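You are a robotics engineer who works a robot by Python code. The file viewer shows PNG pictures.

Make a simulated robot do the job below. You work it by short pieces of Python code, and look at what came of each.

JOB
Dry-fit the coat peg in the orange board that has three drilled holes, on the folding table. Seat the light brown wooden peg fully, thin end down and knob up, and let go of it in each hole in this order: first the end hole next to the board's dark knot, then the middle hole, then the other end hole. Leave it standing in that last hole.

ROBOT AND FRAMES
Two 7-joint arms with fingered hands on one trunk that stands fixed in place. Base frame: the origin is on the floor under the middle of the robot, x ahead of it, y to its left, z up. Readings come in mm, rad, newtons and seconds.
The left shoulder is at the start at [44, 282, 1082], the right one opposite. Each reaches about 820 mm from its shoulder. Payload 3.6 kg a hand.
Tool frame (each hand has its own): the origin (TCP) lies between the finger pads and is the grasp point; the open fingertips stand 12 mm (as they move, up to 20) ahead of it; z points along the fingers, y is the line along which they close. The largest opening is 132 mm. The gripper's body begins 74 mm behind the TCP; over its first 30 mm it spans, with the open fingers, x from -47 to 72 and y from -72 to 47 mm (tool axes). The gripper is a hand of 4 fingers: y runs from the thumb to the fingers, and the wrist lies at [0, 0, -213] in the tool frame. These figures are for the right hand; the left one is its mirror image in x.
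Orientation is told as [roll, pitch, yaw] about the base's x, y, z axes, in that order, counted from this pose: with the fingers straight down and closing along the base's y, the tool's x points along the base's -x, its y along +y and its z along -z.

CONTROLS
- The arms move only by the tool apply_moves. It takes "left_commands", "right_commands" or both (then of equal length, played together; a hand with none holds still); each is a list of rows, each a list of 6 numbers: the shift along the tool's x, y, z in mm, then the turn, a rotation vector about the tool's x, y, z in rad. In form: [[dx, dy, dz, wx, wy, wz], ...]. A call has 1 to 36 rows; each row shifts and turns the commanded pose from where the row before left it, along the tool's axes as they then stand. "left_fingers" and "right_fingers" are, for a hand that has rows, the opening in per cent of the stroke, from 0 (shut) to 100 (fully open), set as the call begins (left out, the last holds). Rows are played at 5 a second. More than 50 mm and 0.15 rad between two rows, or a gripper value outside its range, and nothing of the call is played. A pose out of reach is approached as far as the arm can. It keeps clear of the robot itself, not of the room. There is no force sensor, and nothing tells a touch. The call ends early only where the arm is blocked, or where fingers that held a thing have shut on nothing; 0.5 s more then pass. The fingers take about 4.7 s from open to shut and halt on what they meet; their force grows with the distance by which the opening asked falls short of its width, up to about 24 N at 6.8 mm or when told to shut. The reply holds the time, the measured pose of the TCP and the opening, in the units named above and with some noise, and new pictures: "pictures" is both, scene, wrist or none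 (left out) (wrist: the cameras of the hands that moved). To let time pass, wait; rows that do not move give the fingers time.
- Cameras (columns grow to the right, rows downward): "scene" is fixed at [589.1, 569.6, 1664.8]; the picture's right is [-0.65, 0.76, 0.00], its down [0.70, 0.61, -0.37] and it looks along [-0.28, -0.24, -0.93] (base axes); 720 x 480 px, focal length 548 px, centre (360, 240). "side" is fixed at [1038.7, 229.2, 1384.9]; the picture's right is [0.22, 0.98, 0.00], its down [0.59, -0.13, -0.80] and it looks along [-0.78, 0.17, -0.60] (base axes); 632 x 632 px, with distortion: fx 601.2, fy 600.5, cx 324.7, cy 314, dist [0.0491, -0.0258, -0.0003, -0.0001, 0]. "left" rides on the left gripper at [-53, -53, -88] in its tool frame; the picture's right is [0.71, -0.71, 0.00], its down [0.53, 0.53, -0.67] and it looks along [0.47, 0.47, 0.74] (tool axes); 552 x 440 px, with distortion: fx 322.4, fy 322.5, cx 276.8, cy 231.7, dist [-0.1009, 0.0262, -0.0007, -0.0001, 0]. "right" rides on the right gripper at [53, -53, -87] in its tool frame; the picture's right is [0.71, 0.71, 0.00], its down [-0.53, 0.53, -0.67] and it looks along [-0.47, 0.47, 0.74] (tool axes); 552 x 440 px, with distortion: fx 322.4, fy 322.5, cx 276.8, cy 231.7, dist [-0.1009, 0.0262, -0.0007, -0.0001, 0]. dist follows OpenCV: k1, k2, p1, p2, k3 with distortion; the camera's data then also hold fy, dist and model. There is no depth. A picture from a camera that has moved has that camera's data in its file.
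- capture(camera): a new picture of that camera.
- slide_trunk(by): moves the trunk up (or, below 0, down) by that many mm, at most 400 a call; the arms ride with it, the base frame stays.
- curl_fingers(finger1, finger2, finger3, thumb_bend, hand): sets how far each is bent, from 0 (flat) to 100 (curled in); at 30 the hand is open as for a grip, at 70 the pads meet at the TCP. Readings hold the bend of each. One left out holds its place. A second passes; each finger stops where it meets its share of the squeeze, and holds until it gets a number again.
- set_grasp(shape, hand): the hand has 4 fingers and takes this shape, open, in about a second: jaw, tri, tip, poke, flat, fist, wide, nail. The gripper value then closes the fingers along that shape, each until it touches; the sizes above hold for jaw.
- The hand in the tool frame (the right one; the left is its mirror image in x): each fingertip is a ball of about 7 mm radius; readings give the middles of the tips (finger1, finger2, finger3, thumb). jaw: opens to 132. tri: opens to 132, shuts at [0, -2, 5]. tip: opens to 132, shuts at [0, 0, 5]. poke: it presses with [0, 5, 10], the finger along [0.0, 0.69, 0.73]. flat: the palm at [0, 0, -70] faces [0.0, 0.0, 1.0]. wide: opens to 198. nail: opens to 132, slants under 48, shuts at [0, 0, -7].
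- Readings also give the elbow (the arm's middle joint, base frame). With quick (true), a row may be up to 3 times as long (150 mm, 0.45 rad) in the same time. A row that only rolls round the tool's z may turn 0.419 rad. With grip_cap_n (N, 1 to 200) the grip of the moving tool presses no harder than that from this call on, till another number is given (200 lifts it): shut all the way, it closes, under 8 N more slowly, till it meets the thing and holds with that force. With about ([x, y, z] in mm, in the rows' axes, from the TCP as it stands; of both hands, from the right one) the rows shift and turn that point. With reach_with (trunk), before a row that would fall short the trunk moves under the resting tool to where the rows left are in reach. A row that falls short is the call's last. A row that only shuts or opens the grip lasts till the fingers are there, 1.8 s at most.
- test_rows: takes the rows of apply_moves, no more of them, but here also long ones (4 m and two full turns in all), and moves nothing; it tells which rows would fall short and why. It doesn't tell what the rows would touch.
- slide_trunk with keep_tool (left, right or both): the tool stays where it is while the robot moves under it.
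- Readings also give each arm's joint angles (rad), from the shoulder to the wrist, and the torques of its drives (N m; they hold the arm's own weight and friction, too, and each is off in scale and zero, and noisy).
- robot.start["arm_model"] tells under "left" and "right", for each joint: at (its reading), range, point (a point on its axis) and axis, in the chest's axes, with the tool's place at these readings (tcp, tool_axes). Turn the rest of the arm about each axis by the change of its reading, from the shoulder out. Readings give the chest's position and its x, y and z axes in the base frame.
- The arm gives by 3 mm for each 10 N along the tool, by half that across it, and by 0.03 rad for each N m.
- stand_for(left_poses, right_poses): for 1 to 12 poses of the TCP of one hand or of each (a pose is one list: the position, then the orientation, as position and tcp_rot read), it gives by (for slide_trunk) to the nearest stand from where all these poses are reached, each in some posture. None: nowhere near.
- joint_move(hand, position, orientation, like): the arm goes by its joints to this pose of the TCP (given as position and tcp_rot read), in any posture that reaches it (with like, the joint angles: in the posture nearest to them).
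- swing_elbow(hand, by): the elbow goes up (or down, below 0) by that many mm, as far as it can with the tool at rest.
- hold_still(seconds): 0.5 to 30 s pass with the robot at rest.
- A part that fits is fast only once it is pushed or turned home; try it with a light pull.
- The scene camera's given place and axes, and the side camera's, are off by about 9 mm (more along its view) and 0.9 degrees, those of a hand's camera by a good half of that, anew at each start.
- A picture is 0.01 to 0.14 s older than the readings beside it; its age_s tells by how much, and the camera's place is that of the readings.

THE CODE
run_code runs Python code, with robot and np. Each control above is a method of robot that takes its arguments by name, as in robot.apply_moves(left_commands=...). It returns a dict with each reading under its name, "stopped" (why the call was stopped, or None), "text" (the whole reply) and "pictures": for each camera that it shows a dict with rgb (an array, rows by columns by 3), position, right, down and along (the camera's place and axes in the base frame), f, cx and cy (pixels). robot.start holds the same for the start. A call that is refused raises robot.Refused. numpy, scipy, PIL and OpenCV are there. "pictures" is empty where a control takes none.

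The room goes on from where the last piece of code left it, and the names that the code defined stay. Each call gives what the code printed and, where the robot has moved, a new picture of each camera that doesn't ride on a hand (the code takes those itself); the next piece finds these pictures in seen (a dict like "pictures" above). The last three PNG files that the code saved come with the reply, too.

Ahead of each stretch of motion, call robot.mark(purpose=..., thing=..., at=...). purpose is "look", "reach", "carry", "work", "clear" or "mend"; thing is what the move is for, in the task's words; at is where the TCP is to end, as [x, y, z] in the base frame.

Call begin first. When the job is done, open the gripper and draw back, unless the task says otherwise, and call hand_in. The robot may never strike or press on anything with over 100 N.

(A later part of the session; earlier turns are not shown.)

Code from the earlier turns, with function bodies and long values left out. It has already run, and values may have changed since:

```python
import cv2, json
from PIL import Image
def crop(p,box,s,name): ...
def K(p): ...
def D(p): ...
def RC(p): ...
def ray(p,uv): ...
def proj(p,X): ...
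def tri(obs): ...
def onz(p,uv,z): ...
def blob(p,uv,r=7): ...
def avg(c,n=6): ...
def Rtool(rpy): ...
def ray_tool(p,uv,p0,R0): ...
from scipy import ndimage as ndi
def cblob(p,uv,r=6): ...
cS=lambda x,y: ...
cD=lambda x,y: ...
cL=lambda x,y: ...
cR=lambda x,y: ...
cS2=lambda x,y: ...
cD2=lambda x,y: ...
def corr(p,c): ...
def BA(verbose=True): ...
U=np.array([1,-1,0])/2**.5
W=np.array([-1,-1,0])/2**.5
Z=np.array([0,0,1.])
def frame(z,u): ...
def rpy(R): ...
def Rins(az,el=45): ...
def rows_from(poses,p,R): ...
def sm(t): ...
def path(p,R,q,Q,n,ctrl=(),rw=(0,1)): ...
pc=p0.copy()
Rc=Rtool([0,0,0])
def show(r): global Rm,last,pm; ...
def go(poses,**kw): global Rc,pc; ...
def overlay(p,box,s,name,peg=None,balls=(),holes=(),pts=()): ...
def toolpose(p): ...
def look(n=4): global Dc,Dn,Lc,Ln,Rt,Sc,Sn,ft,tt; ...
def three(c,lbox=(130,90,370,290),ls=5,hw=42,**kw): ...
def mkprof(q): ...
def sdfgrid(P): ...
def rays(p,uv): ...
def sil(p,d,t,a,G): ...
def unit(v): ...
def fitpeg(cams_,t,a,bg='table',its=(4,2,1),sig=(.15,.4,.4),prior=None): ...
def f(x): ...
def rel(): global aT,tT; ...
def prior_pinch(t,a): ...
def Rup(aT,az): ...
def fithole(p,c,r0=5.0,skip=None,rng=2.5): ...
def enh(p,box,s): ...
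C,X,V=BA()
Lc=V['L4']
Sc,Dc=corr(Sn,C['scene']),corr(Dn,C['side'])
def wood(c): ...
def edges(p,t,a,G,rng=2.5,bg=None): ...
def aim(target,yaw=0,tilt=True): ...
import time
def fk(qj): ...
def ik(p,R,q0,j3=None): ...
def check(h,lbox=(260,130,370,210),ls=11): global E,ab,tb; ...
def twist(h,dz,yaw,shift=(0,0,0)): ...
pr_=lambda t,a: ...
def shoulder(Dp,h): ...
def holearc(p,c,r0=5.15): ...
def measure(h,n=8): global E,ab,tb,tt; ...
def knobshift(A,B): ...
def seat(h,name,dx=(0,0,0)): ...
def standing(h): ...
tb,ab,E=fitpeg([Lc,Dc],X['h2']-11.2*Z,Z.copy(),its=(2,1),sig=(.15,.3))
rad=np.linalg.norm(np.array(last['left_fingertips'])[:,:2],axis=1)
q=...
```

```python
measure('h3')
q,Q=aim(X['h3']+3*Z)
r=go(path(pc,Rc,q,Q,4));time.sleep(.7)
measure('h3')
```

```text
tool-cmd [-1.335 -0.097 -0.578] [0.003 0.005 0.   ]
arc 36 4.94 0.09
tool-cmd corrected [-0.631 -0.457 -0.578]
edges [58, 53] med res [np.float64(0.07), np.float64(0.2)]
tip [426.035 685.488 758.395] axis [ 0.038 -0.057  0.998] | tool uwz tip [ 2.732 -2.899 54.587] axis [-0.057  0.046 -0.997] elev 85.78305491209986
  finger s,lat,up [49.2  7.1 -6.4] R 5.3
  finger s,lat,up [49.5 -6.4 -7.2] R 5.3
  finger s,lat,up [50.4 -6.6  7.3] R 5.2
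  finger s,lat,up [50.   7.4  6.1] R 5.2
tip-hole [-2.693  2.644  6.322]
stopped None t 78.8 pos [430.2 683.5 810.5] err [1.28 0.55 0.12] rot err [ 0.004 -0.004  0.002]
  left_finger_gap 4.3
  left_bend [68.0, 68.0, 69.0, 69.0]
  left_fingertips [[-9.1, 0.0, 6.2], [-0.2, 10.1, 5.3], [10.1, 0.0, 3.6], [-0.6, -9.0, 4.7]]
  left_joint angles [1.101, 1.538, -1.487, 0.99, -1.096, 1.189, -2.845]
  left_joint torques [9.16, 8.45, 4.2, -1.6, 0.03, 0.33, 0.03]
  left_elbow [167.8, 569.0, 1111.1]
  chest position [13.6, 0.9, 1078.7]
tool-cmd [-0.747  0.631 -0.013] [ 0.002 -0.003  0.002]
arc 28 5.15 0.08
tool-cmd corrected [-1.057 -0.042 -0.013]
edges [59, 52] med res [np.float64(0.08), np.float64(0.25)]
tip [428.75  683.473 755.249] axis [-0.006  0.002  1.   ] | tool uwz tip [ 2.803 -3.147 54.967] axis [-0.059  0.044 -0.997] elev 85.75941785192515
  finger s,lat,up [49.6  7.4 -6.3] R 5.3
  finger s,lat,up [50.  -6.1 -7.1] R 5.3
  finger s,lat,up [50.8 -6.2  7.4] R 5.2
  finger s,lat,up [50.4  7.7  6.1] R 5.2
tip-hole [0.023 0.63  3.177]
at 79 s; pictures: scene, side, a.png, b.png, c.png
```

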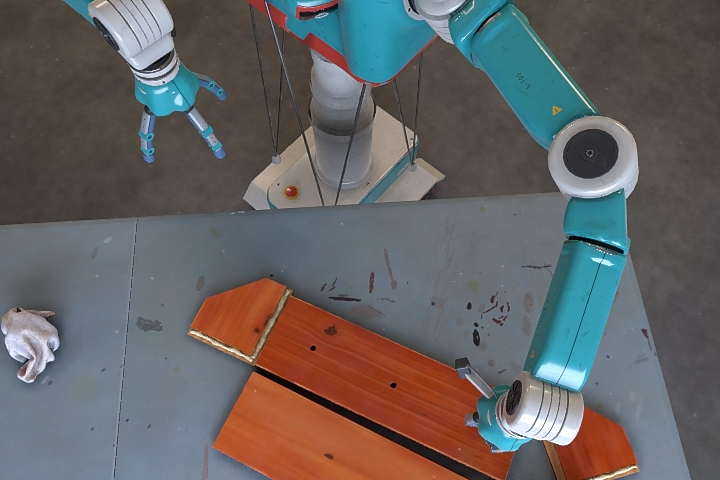

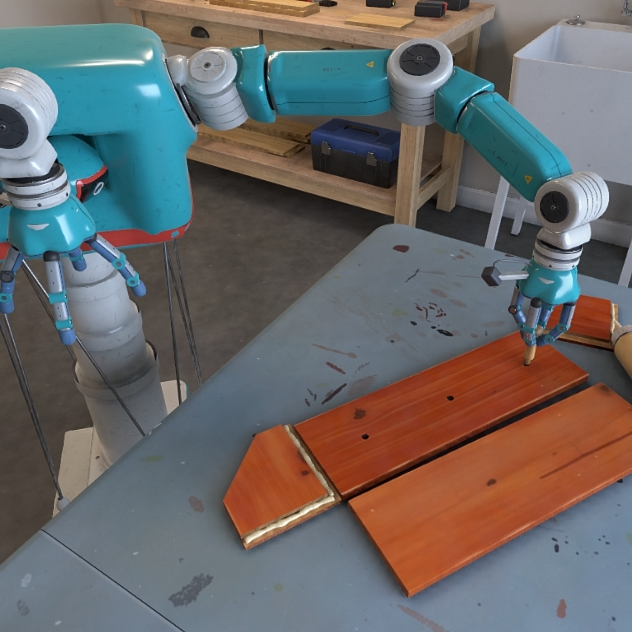

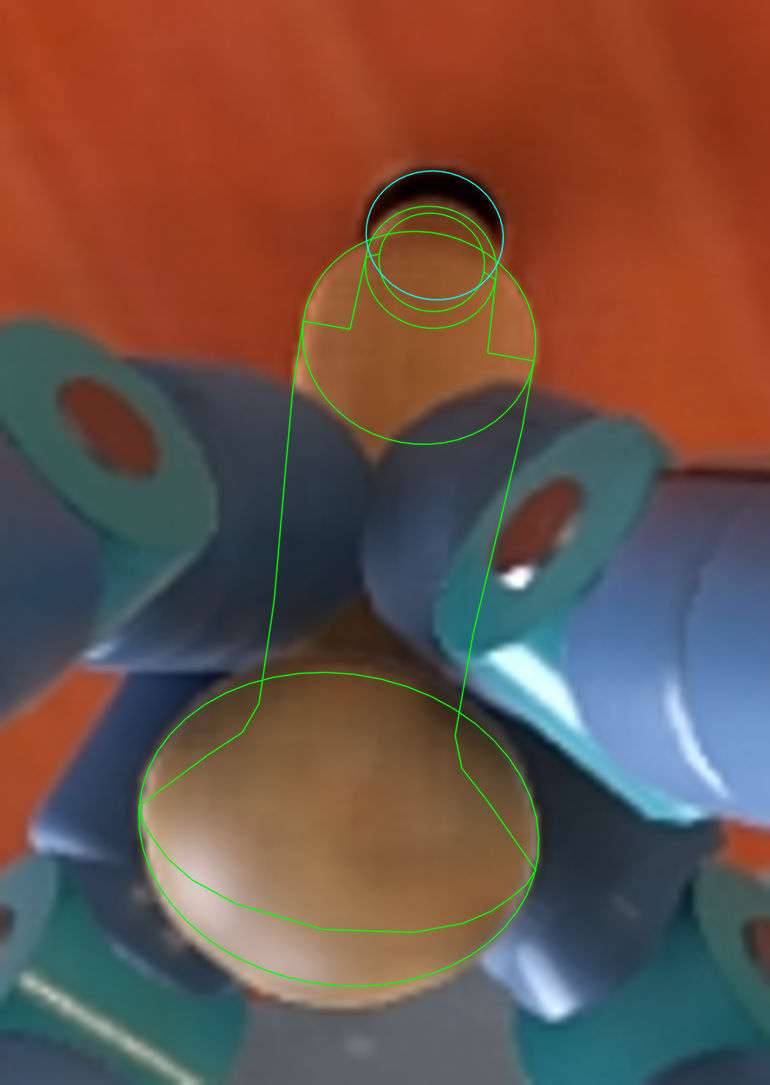

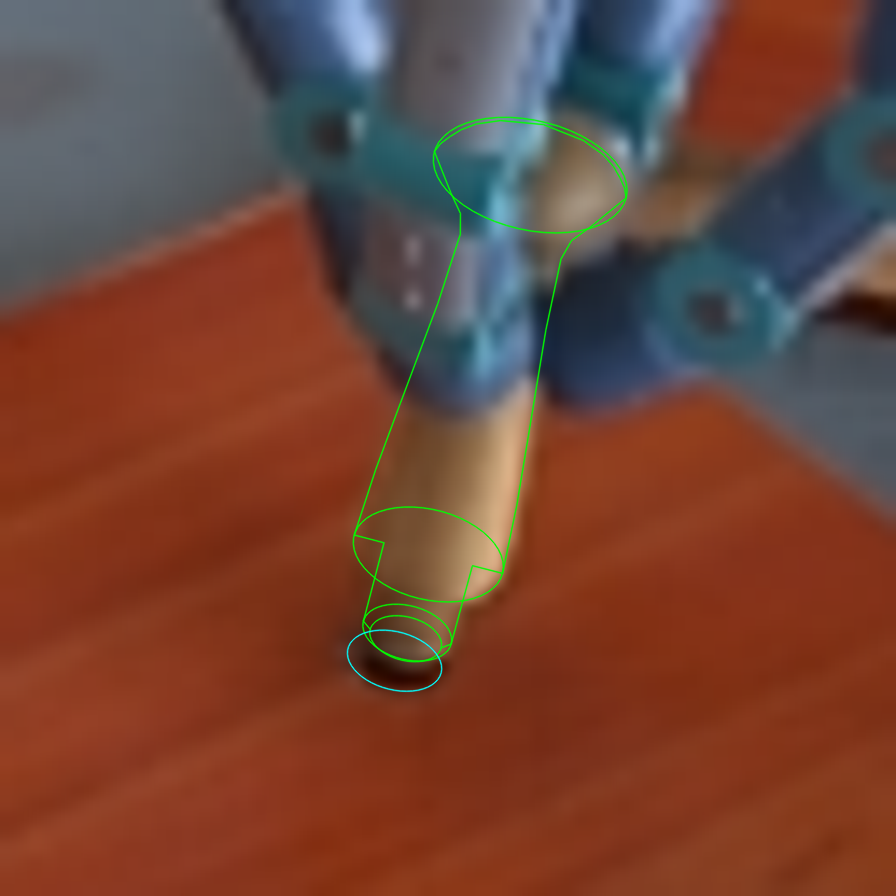

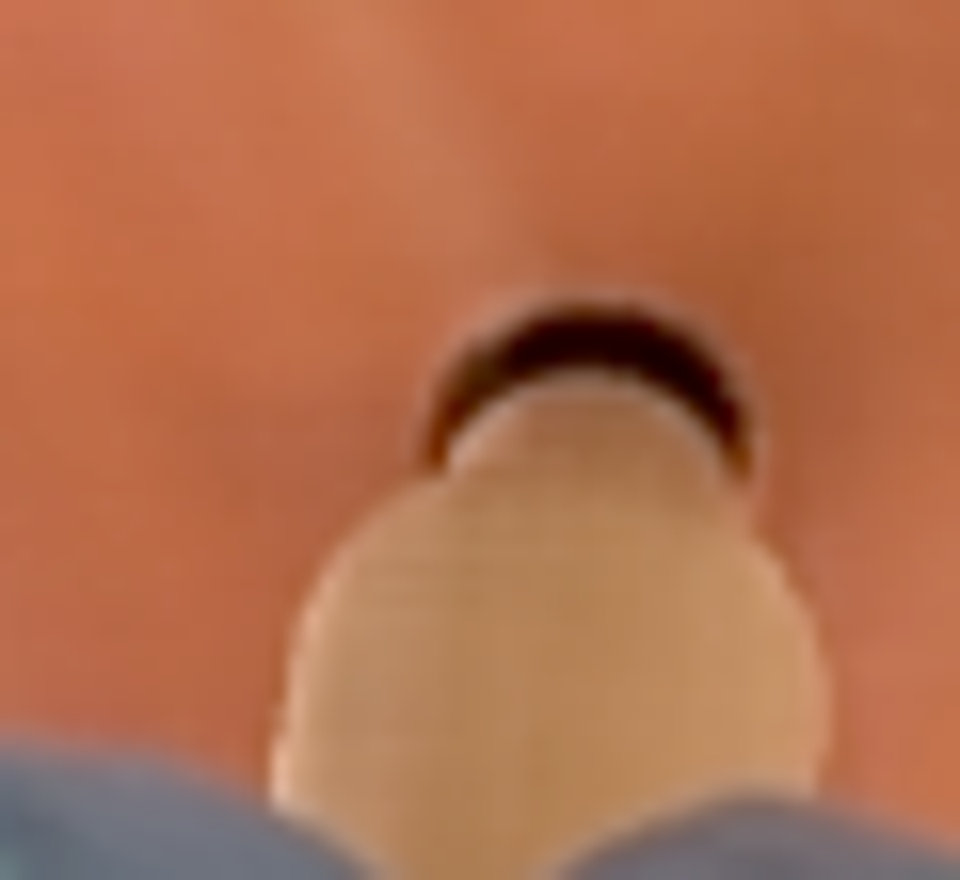

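```python
seat('h3','other end hole',dx=(0,.15,0))
```

```text
stopped None t 80.5 pos [429.7 682.9 808.1] err [0.45 0.54 4.89] rot err [0.002 0.    0.001]
  left_finger_gap 4.4
  left_bend [68.0, 68.0, 69.0, 69.0]
  left_fingertips [[-9.1, 0.0, 6.2], [-0.2, 10.1, 5.3], [9.0, 0.2, 3.5], [-0.7, -8.2, 5.4]]
  left_joint angles [1.1, 1.524, -1.489, 0.976, -1.101, 1.194, -2.843]
  left_joint torques [6.96, 7.05, 2.51, -0.47, -0.03, 0.26, 0.05]
  left_elbow [173.1, 566.8, 1109.3]
  chest position [13.2, 0.3, 1078.7]
knob shift px [0.899 1.   ]
tool-cmd [-0.291 -0.716  4.282] [0.002 0.    0.001]
[0.921 1.   ] (array([3.05, 4.25, 5.2 , 5.85, 6.35, 4.9 ]), np.float64(4.93))
at 80 s; pictures: scene, side, a.png, b.png, c.png
```

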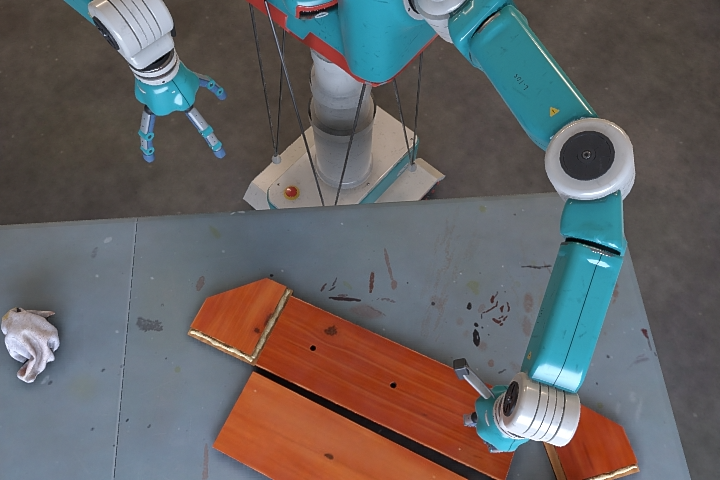

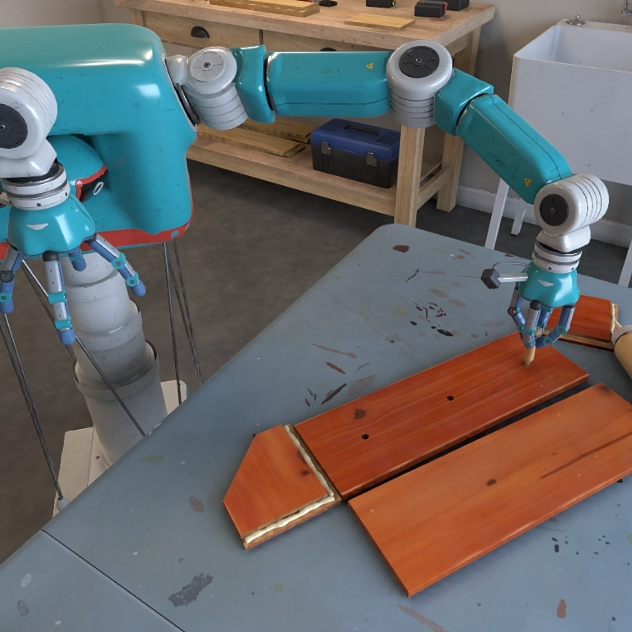

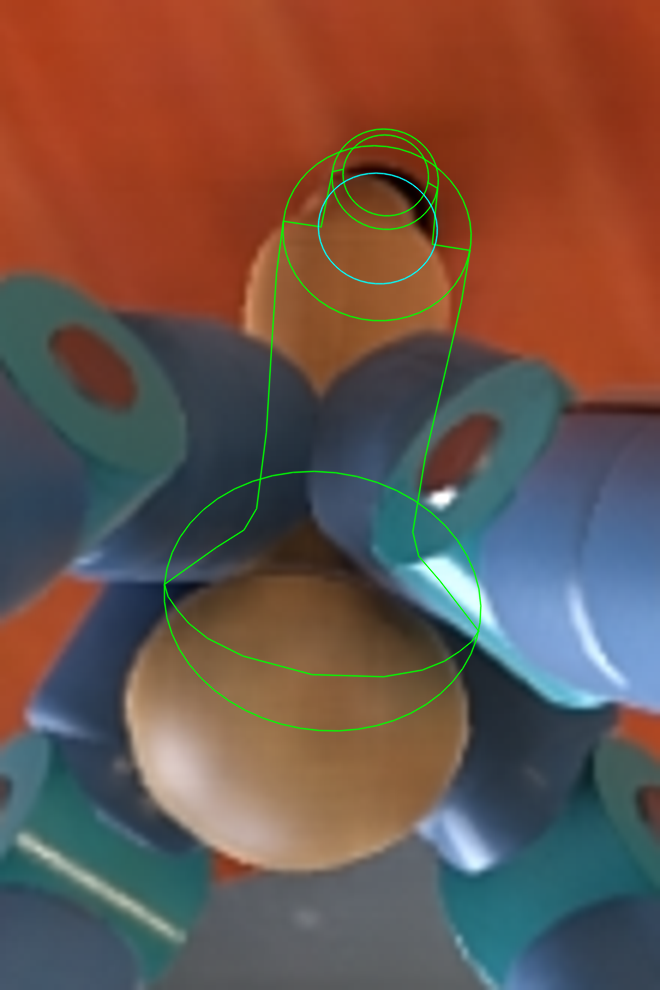

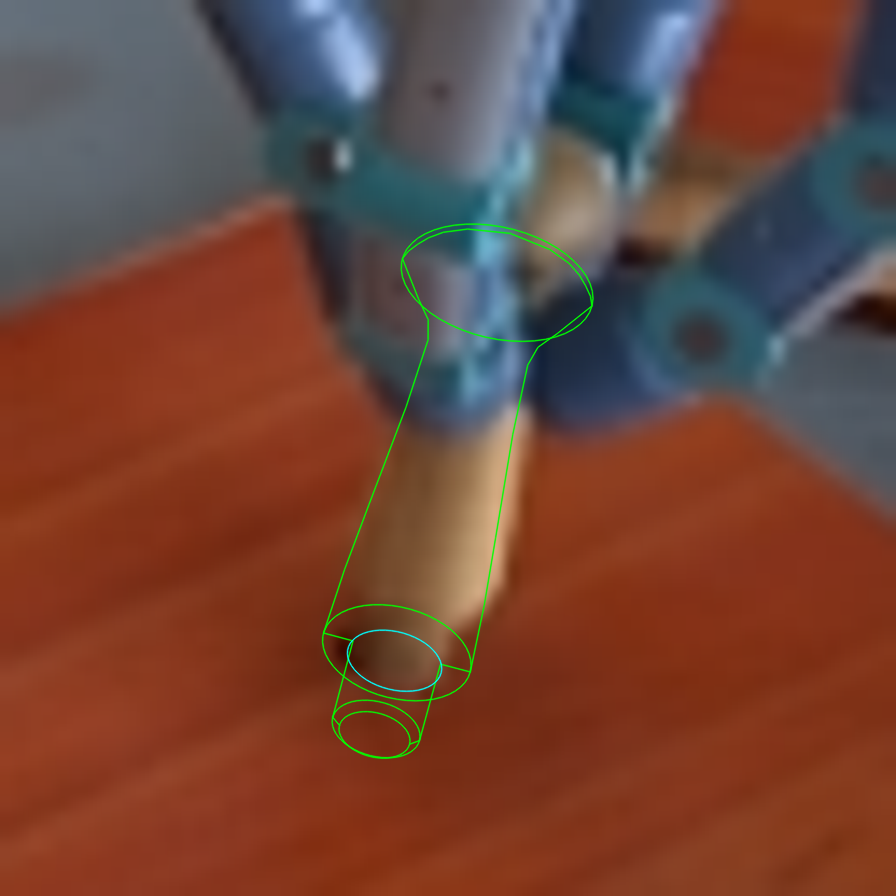

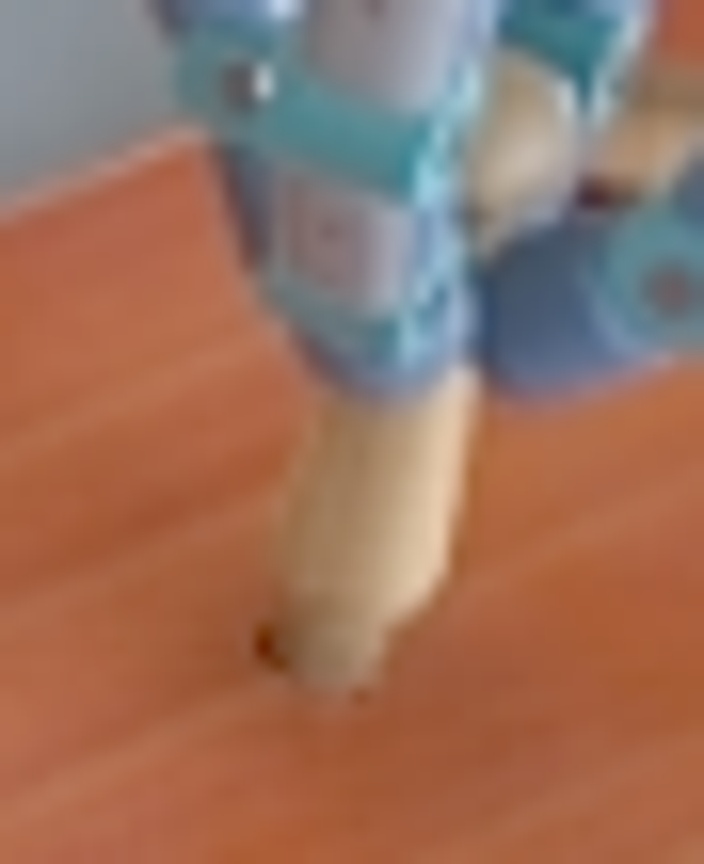

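```python
look(10)
tb,ab,E=fitpeg([Lc,Dc],X['h3']+[1,.5,0],Z.copy(),its=(2,1.2,.8),sig=(.15,.3),prior=lambda t,a:np.array([(t[2]-X['h3'][2])/.2]));rel();print('tip-hole',tb-X['h3'])
Lg=dict(Lc);Lg['rgb']=(255*(Lc['rgb']/255)**.6).astype(np.uint8)
overlay(Lg,(245,128,295,172),20,'a.png',peg=(tb,ab),holes=[X['h3']])
Image.fromarray(enh(Ln,(245,128,295,172),20)).save('b.png')
print(proj(Lc,X['h3']+np.eye(3))-proj(Lc,X['h3']))
try: print(holearc(Lc,X['h3'])-X['h3'])
except Exception as e: print(e)
```

```text
tool-cmd [-0.291 -0.716  4.282] [0.002 0.    0.001]
edges [58, 47] med res [np.float64(0.08), np.float64(0.24)]
tip [430.302 682.319 752.864] axis [-0.017  0.003  1.   ] | tool uwz tip [ 1.79  -3.221 54.521] axis [-0.038  0.043 -0.998] elev 86.69178063135851
  finger s,lat,up [49.   7.6 -6.4] R 5.3
  finger s,lat,up [49.3 -5.9 -7.2] R 5.3
  finger s,lat,up [50.6 -5.5  6.4] R 5.2
  finger s,lat,up [49.3  7.4  5.4] R 5.3
tip-hole [ 1.574 -0.524  0.791]
[[-1.973  0.103]
 [ 0.172  1.835]
 [-0.125  0.846]]
arc 20 5.07 0.06
[ 0.276 -0.707  0.   ]
at 80 s; pictures: a.png, b.png
```

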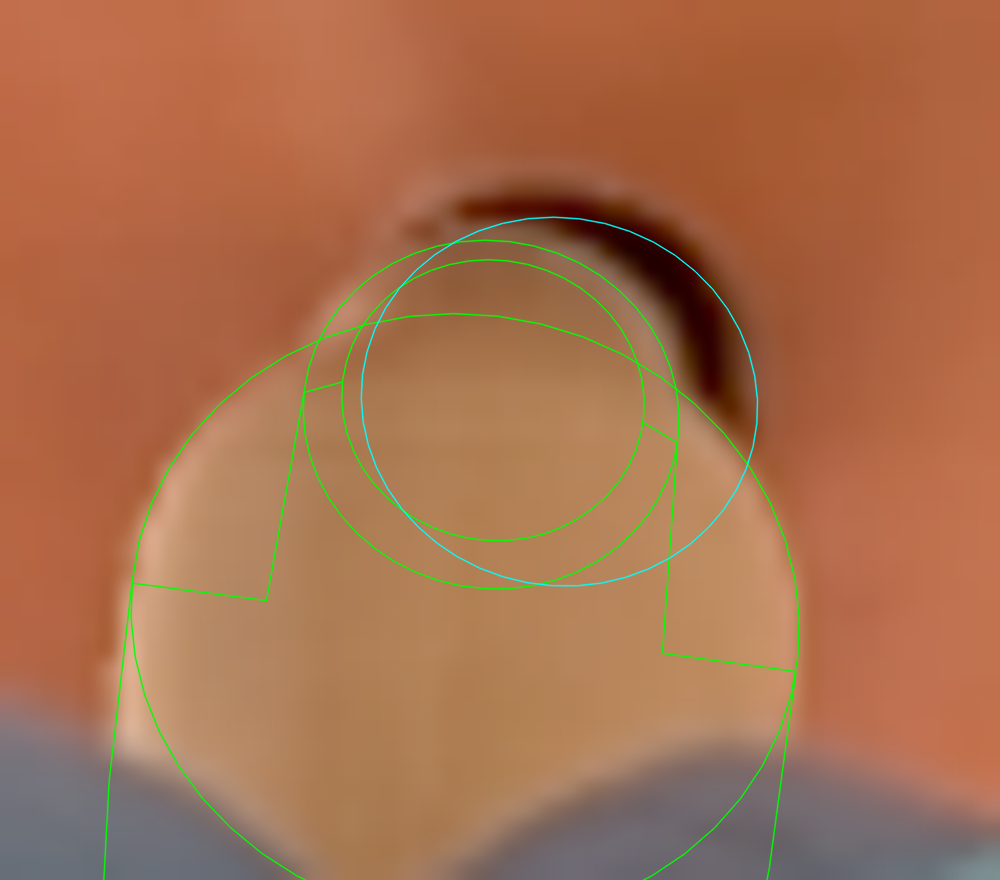

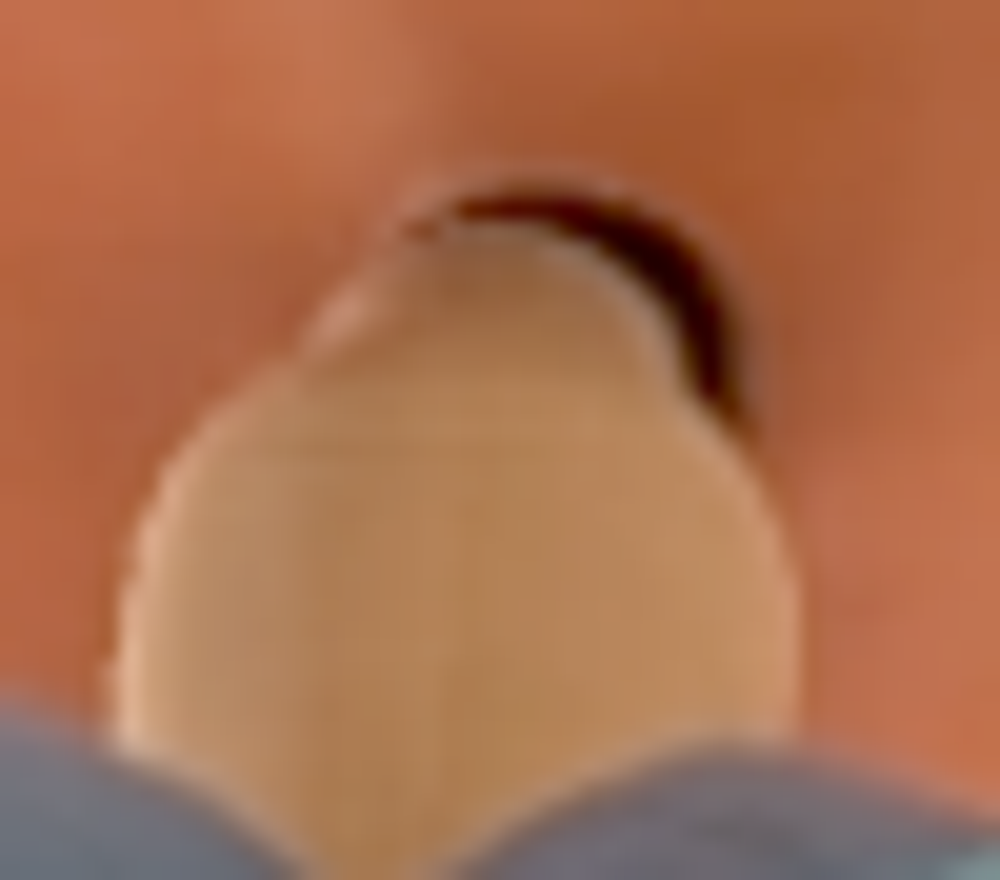

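```python
q=pc+[-1.0,-.25,5.5]
robot.mark(purpose='mend',thing='centre the peg over the other end hole',at=q.round(1).tolist())
r=go(path(pc,Rc,q,Rc,4,ctrl=[pc+5.3*Z]));time.sleep(1.0)
measure('h3')
Lg=dict(Lc);Lg['rgb']=(255*(Lc['rgb']/255)**.6).astype(np.uint8)
overlay(Lg,(245,128,295,172),20,'a.png',peg=(tb,ab),holes=[X['h3']])
```

```text
stopped None t 81.8 pos [428.2 682.5 810.8] err [-0.05  0.39  2.09] rot err [-0.002  0.003 -0.   ]
  left_finger_gap 4.1
  left_bend [68.0, 68.0, 69.0, 69.0]
  left_fingertips [[-9.1, 0.0, 6.2], [-0.2, 10.1, 5.3], [9.8, -0.1, 4.3], [-0.3, -9.4, 5.8]]
  left_joint angles [1.105, 1.531, -1.487, 0.988, -1.105, 1.201, -2.838]
  left_joint torques [9.22, 8.72, 3.82, -1.32, 0.07, 0.22, 0.06]
  left_elbow [169.5, 567.1, 1113.2]
  chest position [13.5, 0.8, 1078.7]
tool-cmd [-0.52  -0.731  1.292] [ 0.002  0.005 -0.001]
arc 12 5.13 0.05
tool-cmd corrected [-0.588 -0.486  1.292]
edges [56, 45] med res [np.float64(0.08), np.float64(0.24)]
tip [428.26  682.566 755.029] axis [-0.004 -0.005  1.   ] | tool uwz tip [ 2.29  -3.489 54.823] axis [-0.047  0.051 -0.998] elev 86.00761733716102
  finger s,lat,up [49.4  7.4 -6.4] R 5.3
  finger s,lat,up [49.7 -6.1 -7.2] R 5.3
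  finger s,lat,up [50.  -5.9  7.1] R 5.2
  finger s,lat,up [49.2  7.8  6.5] R 5.3
tip-hole [-0.468 -0.277  2.956]
at 82 s; pictures: scene, side, b.png, c.png, a.png
```

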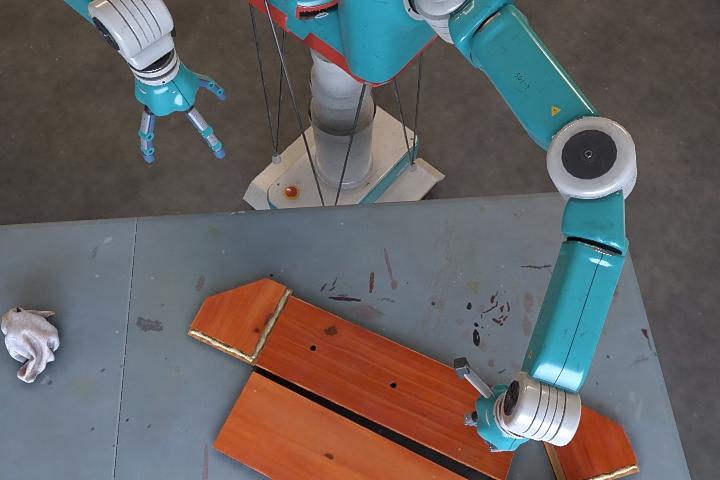

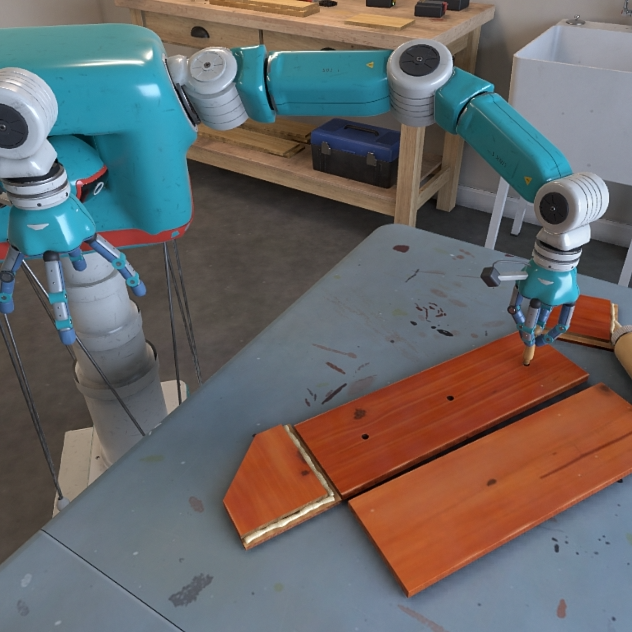

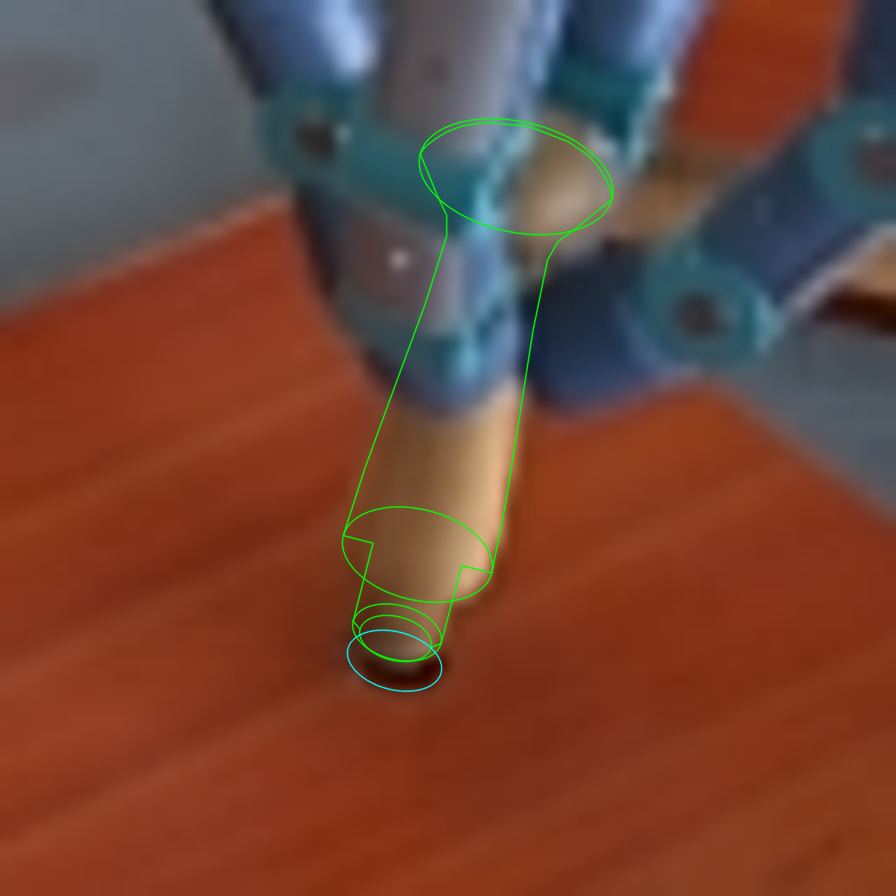

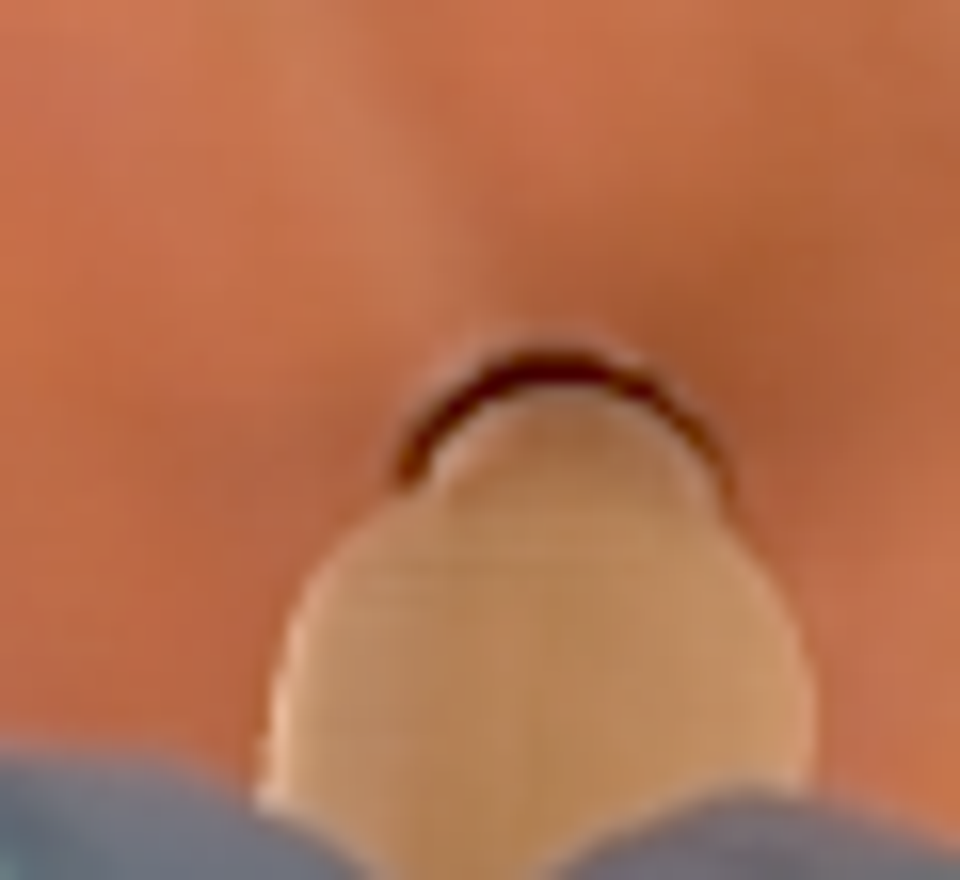

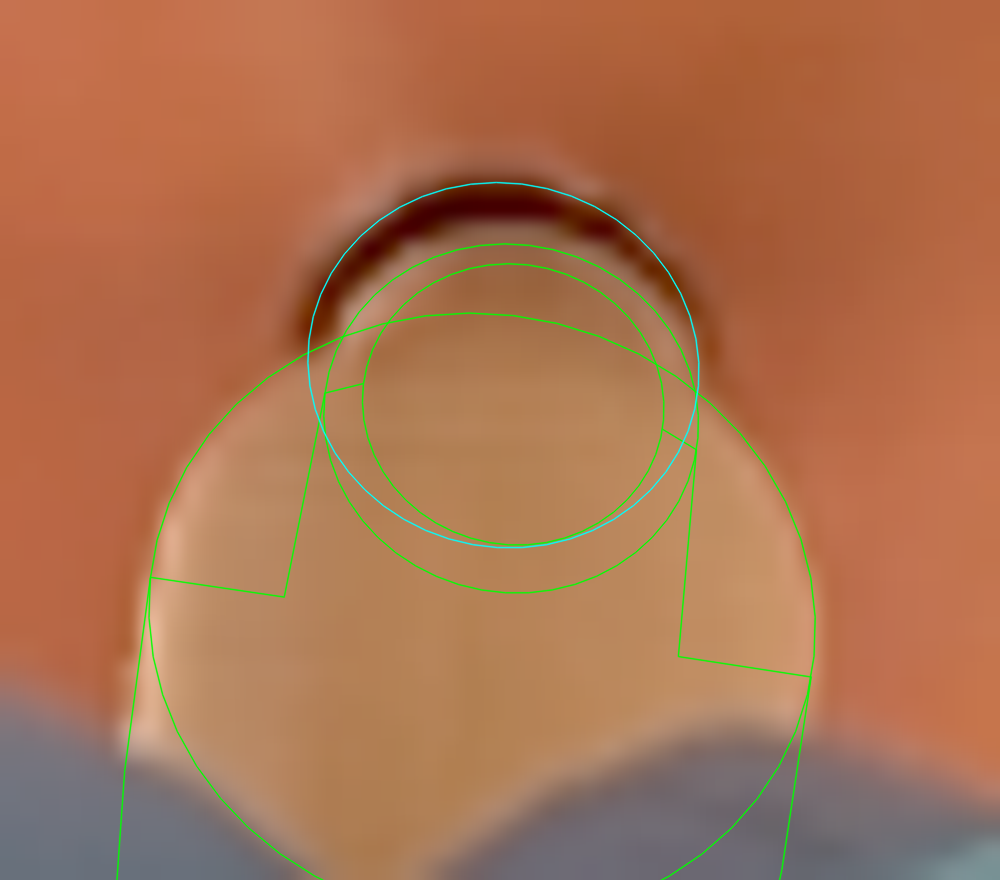

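```python
A=Ln;z0=pc[2]
robot.mark(purpose='work',thing='seat the peg in the other end hole',at=(pc-13*Z).round(1).tolist())
r=go(path(pc,Rc,pc+[0,.1,-5],Rc,6))
ks=knobshift(A,avg('left',2));print(ks)
if np.abs(ks).max()<1.6 and (pm-pc)[2]<2.5 and last['left_joint torques'][0]>8.2:
    q=pc.copy();q[2]=z0-16.5;r=go(path(pc,Rc,q,Rc,7));time.sleep(.4)
look(8);h='h3';print(knobshift(A,Ln),shoulder(Dn,h))
three(X[h]+30*Z,lbox=(210,110,320,275),ls=6,hw=32,peg=(X[h]-11.2*Z,Z),holes=[X[h]])
u,v=proj(Dc,X[h]+25*Z)[0].astype(int);Image.fromarray(enh(Dn,(u-22,v-28,u+22,v+26),16)).save('c.png')
```

```text
stopped None t 83.5 pos [429.2 683.  806.9] err [0.95 0.79 3.19] rot err [0.002 0.003 0.002]
  left_finger_gap 5.2
  left_bend [68.0, 68.0, 69.0, 68.0]
  left_fingertips [[-9.1, 0.0, 6.2], [-0.2, 10.1, 5.3], [8.5, -0.4, 3.6], [-0.2, -7.8, 5.1]]
  left_joint angles [1.098, 1.525, -1.485, 0.983, -1.103, 1.194, -2.84]
  left_joint torques [7.08, 6.81, 2.53, -0.27, 0.06, 0.38, 0.07]
  left_elbow [173.5, 571.0, 1108.7]
  chest position [13.2, 0.4, 1078.7]
[-1.848  1.   ]
tool-cmd [ 0.357 -0.299  5.004] [0.003 0.002 0.002]
[-1.771  1.   ] (array([3., 3., 3., 3., 3., 3.]), np.float64(3.0))
at 83 s; pictures: scene, side, a.png, b.png, c.png
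```

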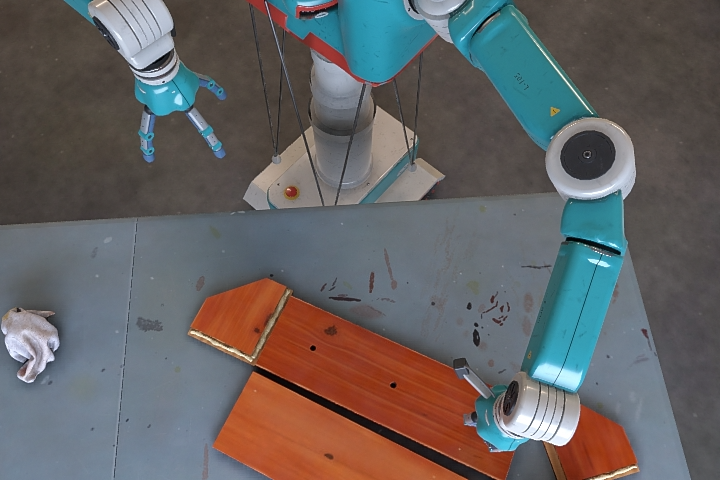

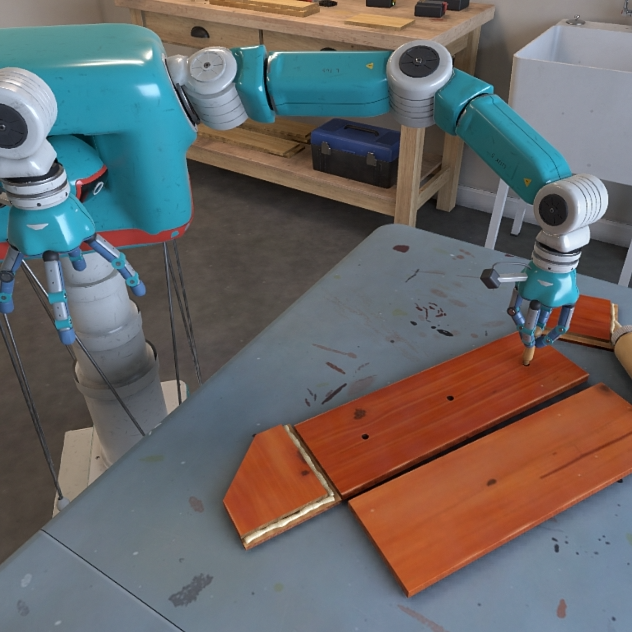

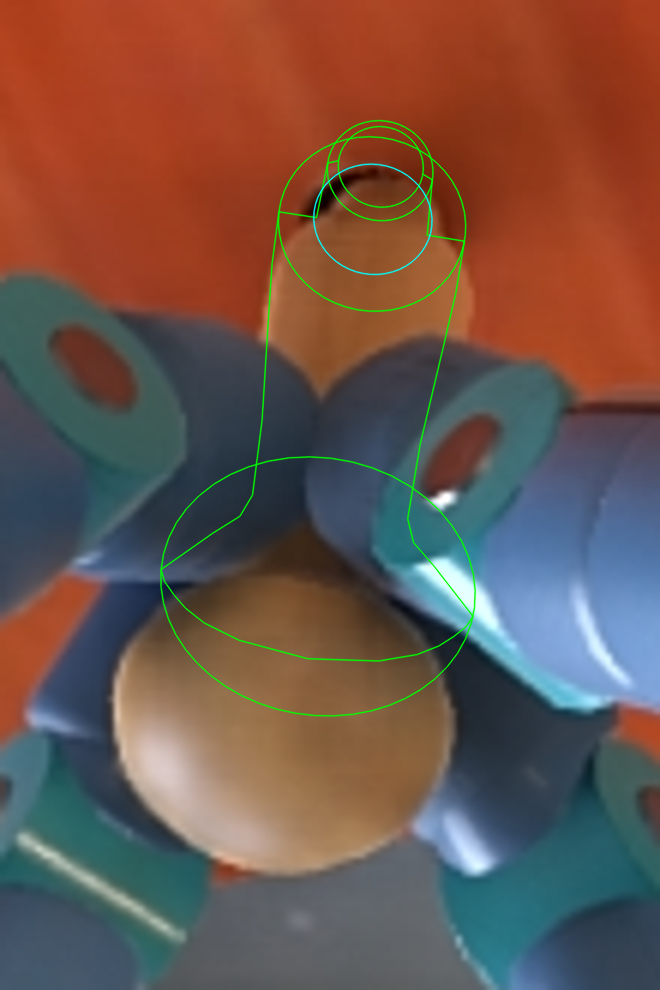

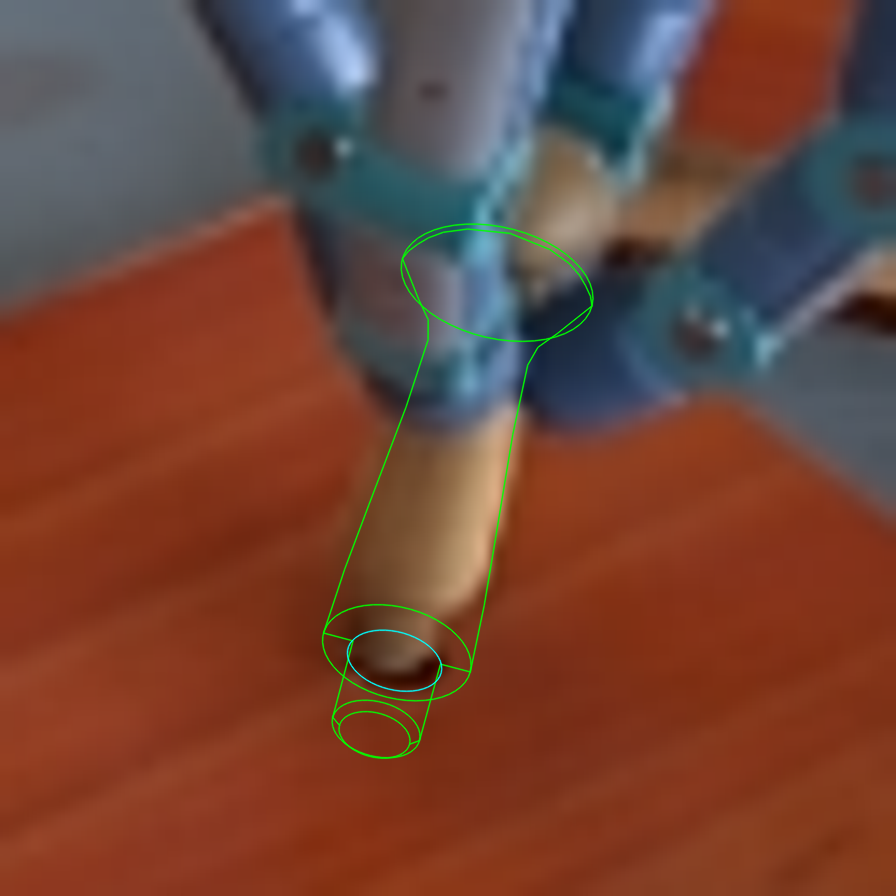

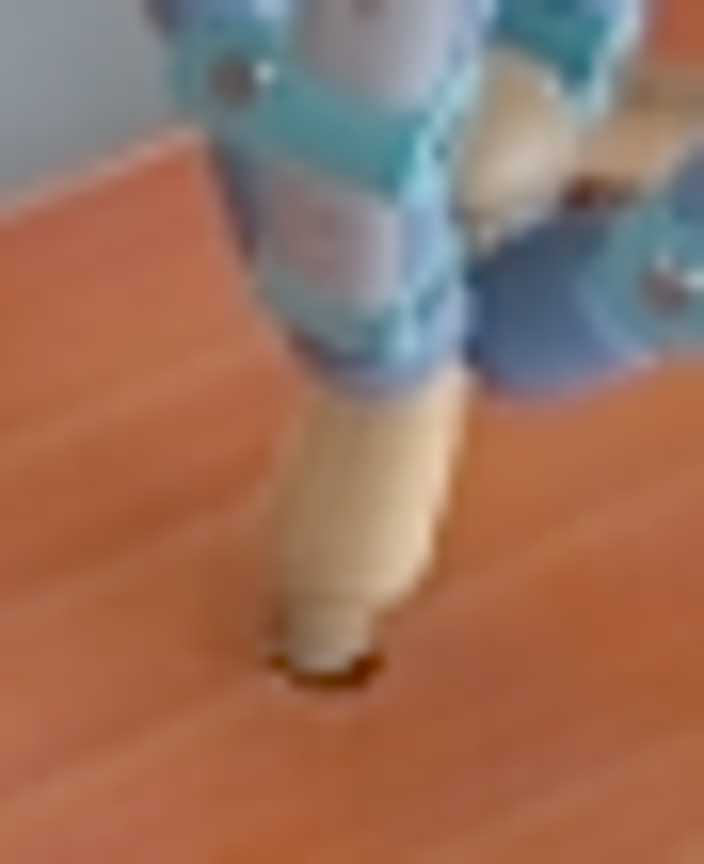

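```python
look(10)
def gapprof(p,h):
    c=holearc(p,X[h]);im=p['rgb'].astype(float)[...,0];out={}
    for an in range(180,361,15):
        a=np.radians(an);rr=np.arange(2,7,.05);uv=proj(p,c+rr[:,None]*[np.cos(a),np.sin(a),0]);v=ndi.map_coordinates(im,[uv[:,1],uv[:,0]],order=1)
        base=np.linspace(v[:8].mean(),v[-8:].mean(),len(v));out[an]=round(float(((1-(v/base)**2.2)).sum()*.05),2)
    return out
print(gapprof(Lc,'h3'))
measure('h3')
Lg=dict(Lc);Lg['rgb']=(255*(Lc['rgb']/255)**.6).astype(np.uint8)
overlay(Lg,(245,128,295,172),20,'a.png',peg=(tb,ab),holes=[X['h3']])
def topview(p,c,name=None,s=50):
    g=np.arange(-9,9,1/s);xx,yy=np.meshgrid(-g,g);uv=proj(p,c+np.c_[xx.ravel(),yy.ravel(),0*xx.ravel()]).astype(np.float32).reshape(*xx.shape,2)
    im=cv2.remap((255*(p['rgb']/255)**.6).astype(np.uint8),uv[...,0],uv[...,1],cv2.INTER_CUBIC);cv2.circle(im,(9*s,9*s),int(5*s),(0,255,255),1)
    if name:Image.fromarray(im).save(name)
    return im
Image.fromarray(np.hstack([topview(Lc,X['h3'],s=36),topview(Dc,X['h3'],s=36)])).save('c.png')
```

```text
tool-cmd [ 0.357 -0.299  5.004] [0.003 0.002 0.002]
arc 11 5.18 0.09
{180: -1.55, 195: -0.86, 210: -0.15, 225: 0.37, 240: 1.14, 255: 1.45, 270: 1.23, 285: 1.45, 300: 1.35, 315: 1.77, 330: 1.86, 345: 0.69, 360: -0.79}
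tool-cmd [ 0.357 -0.299  5.004] [0.003 0.002 0.002]
arc 10 5.17 0.07
tool-cmd corrected [-0.379 -1.176  5.004]
edges [62, 47] med res [np.float64(0.15), np.float64(0.28)]
tip [427.073 682.336 753.56 ] axis [0.03  0.003 1.   ] | tool uwz tip [ 3.884 -3.658 54.914] axis [-0.083  0.038 -0.996] elev 84.74291832166149
  finger s,lat,up [49.8  8.2 -6.2] R 5.3
  finger s,lat,up [50.2 -5.3 -7. ] R 5.2
  finger s,lat,up [50.8 -4.   6.7] R 5.2
  finger s,lat,up [49.8  7.4  5.6] R 5.3
tip-hole [-1.655 -0.508  1.487]
at 83 s; pictures: b.png, a.png, c.png
```

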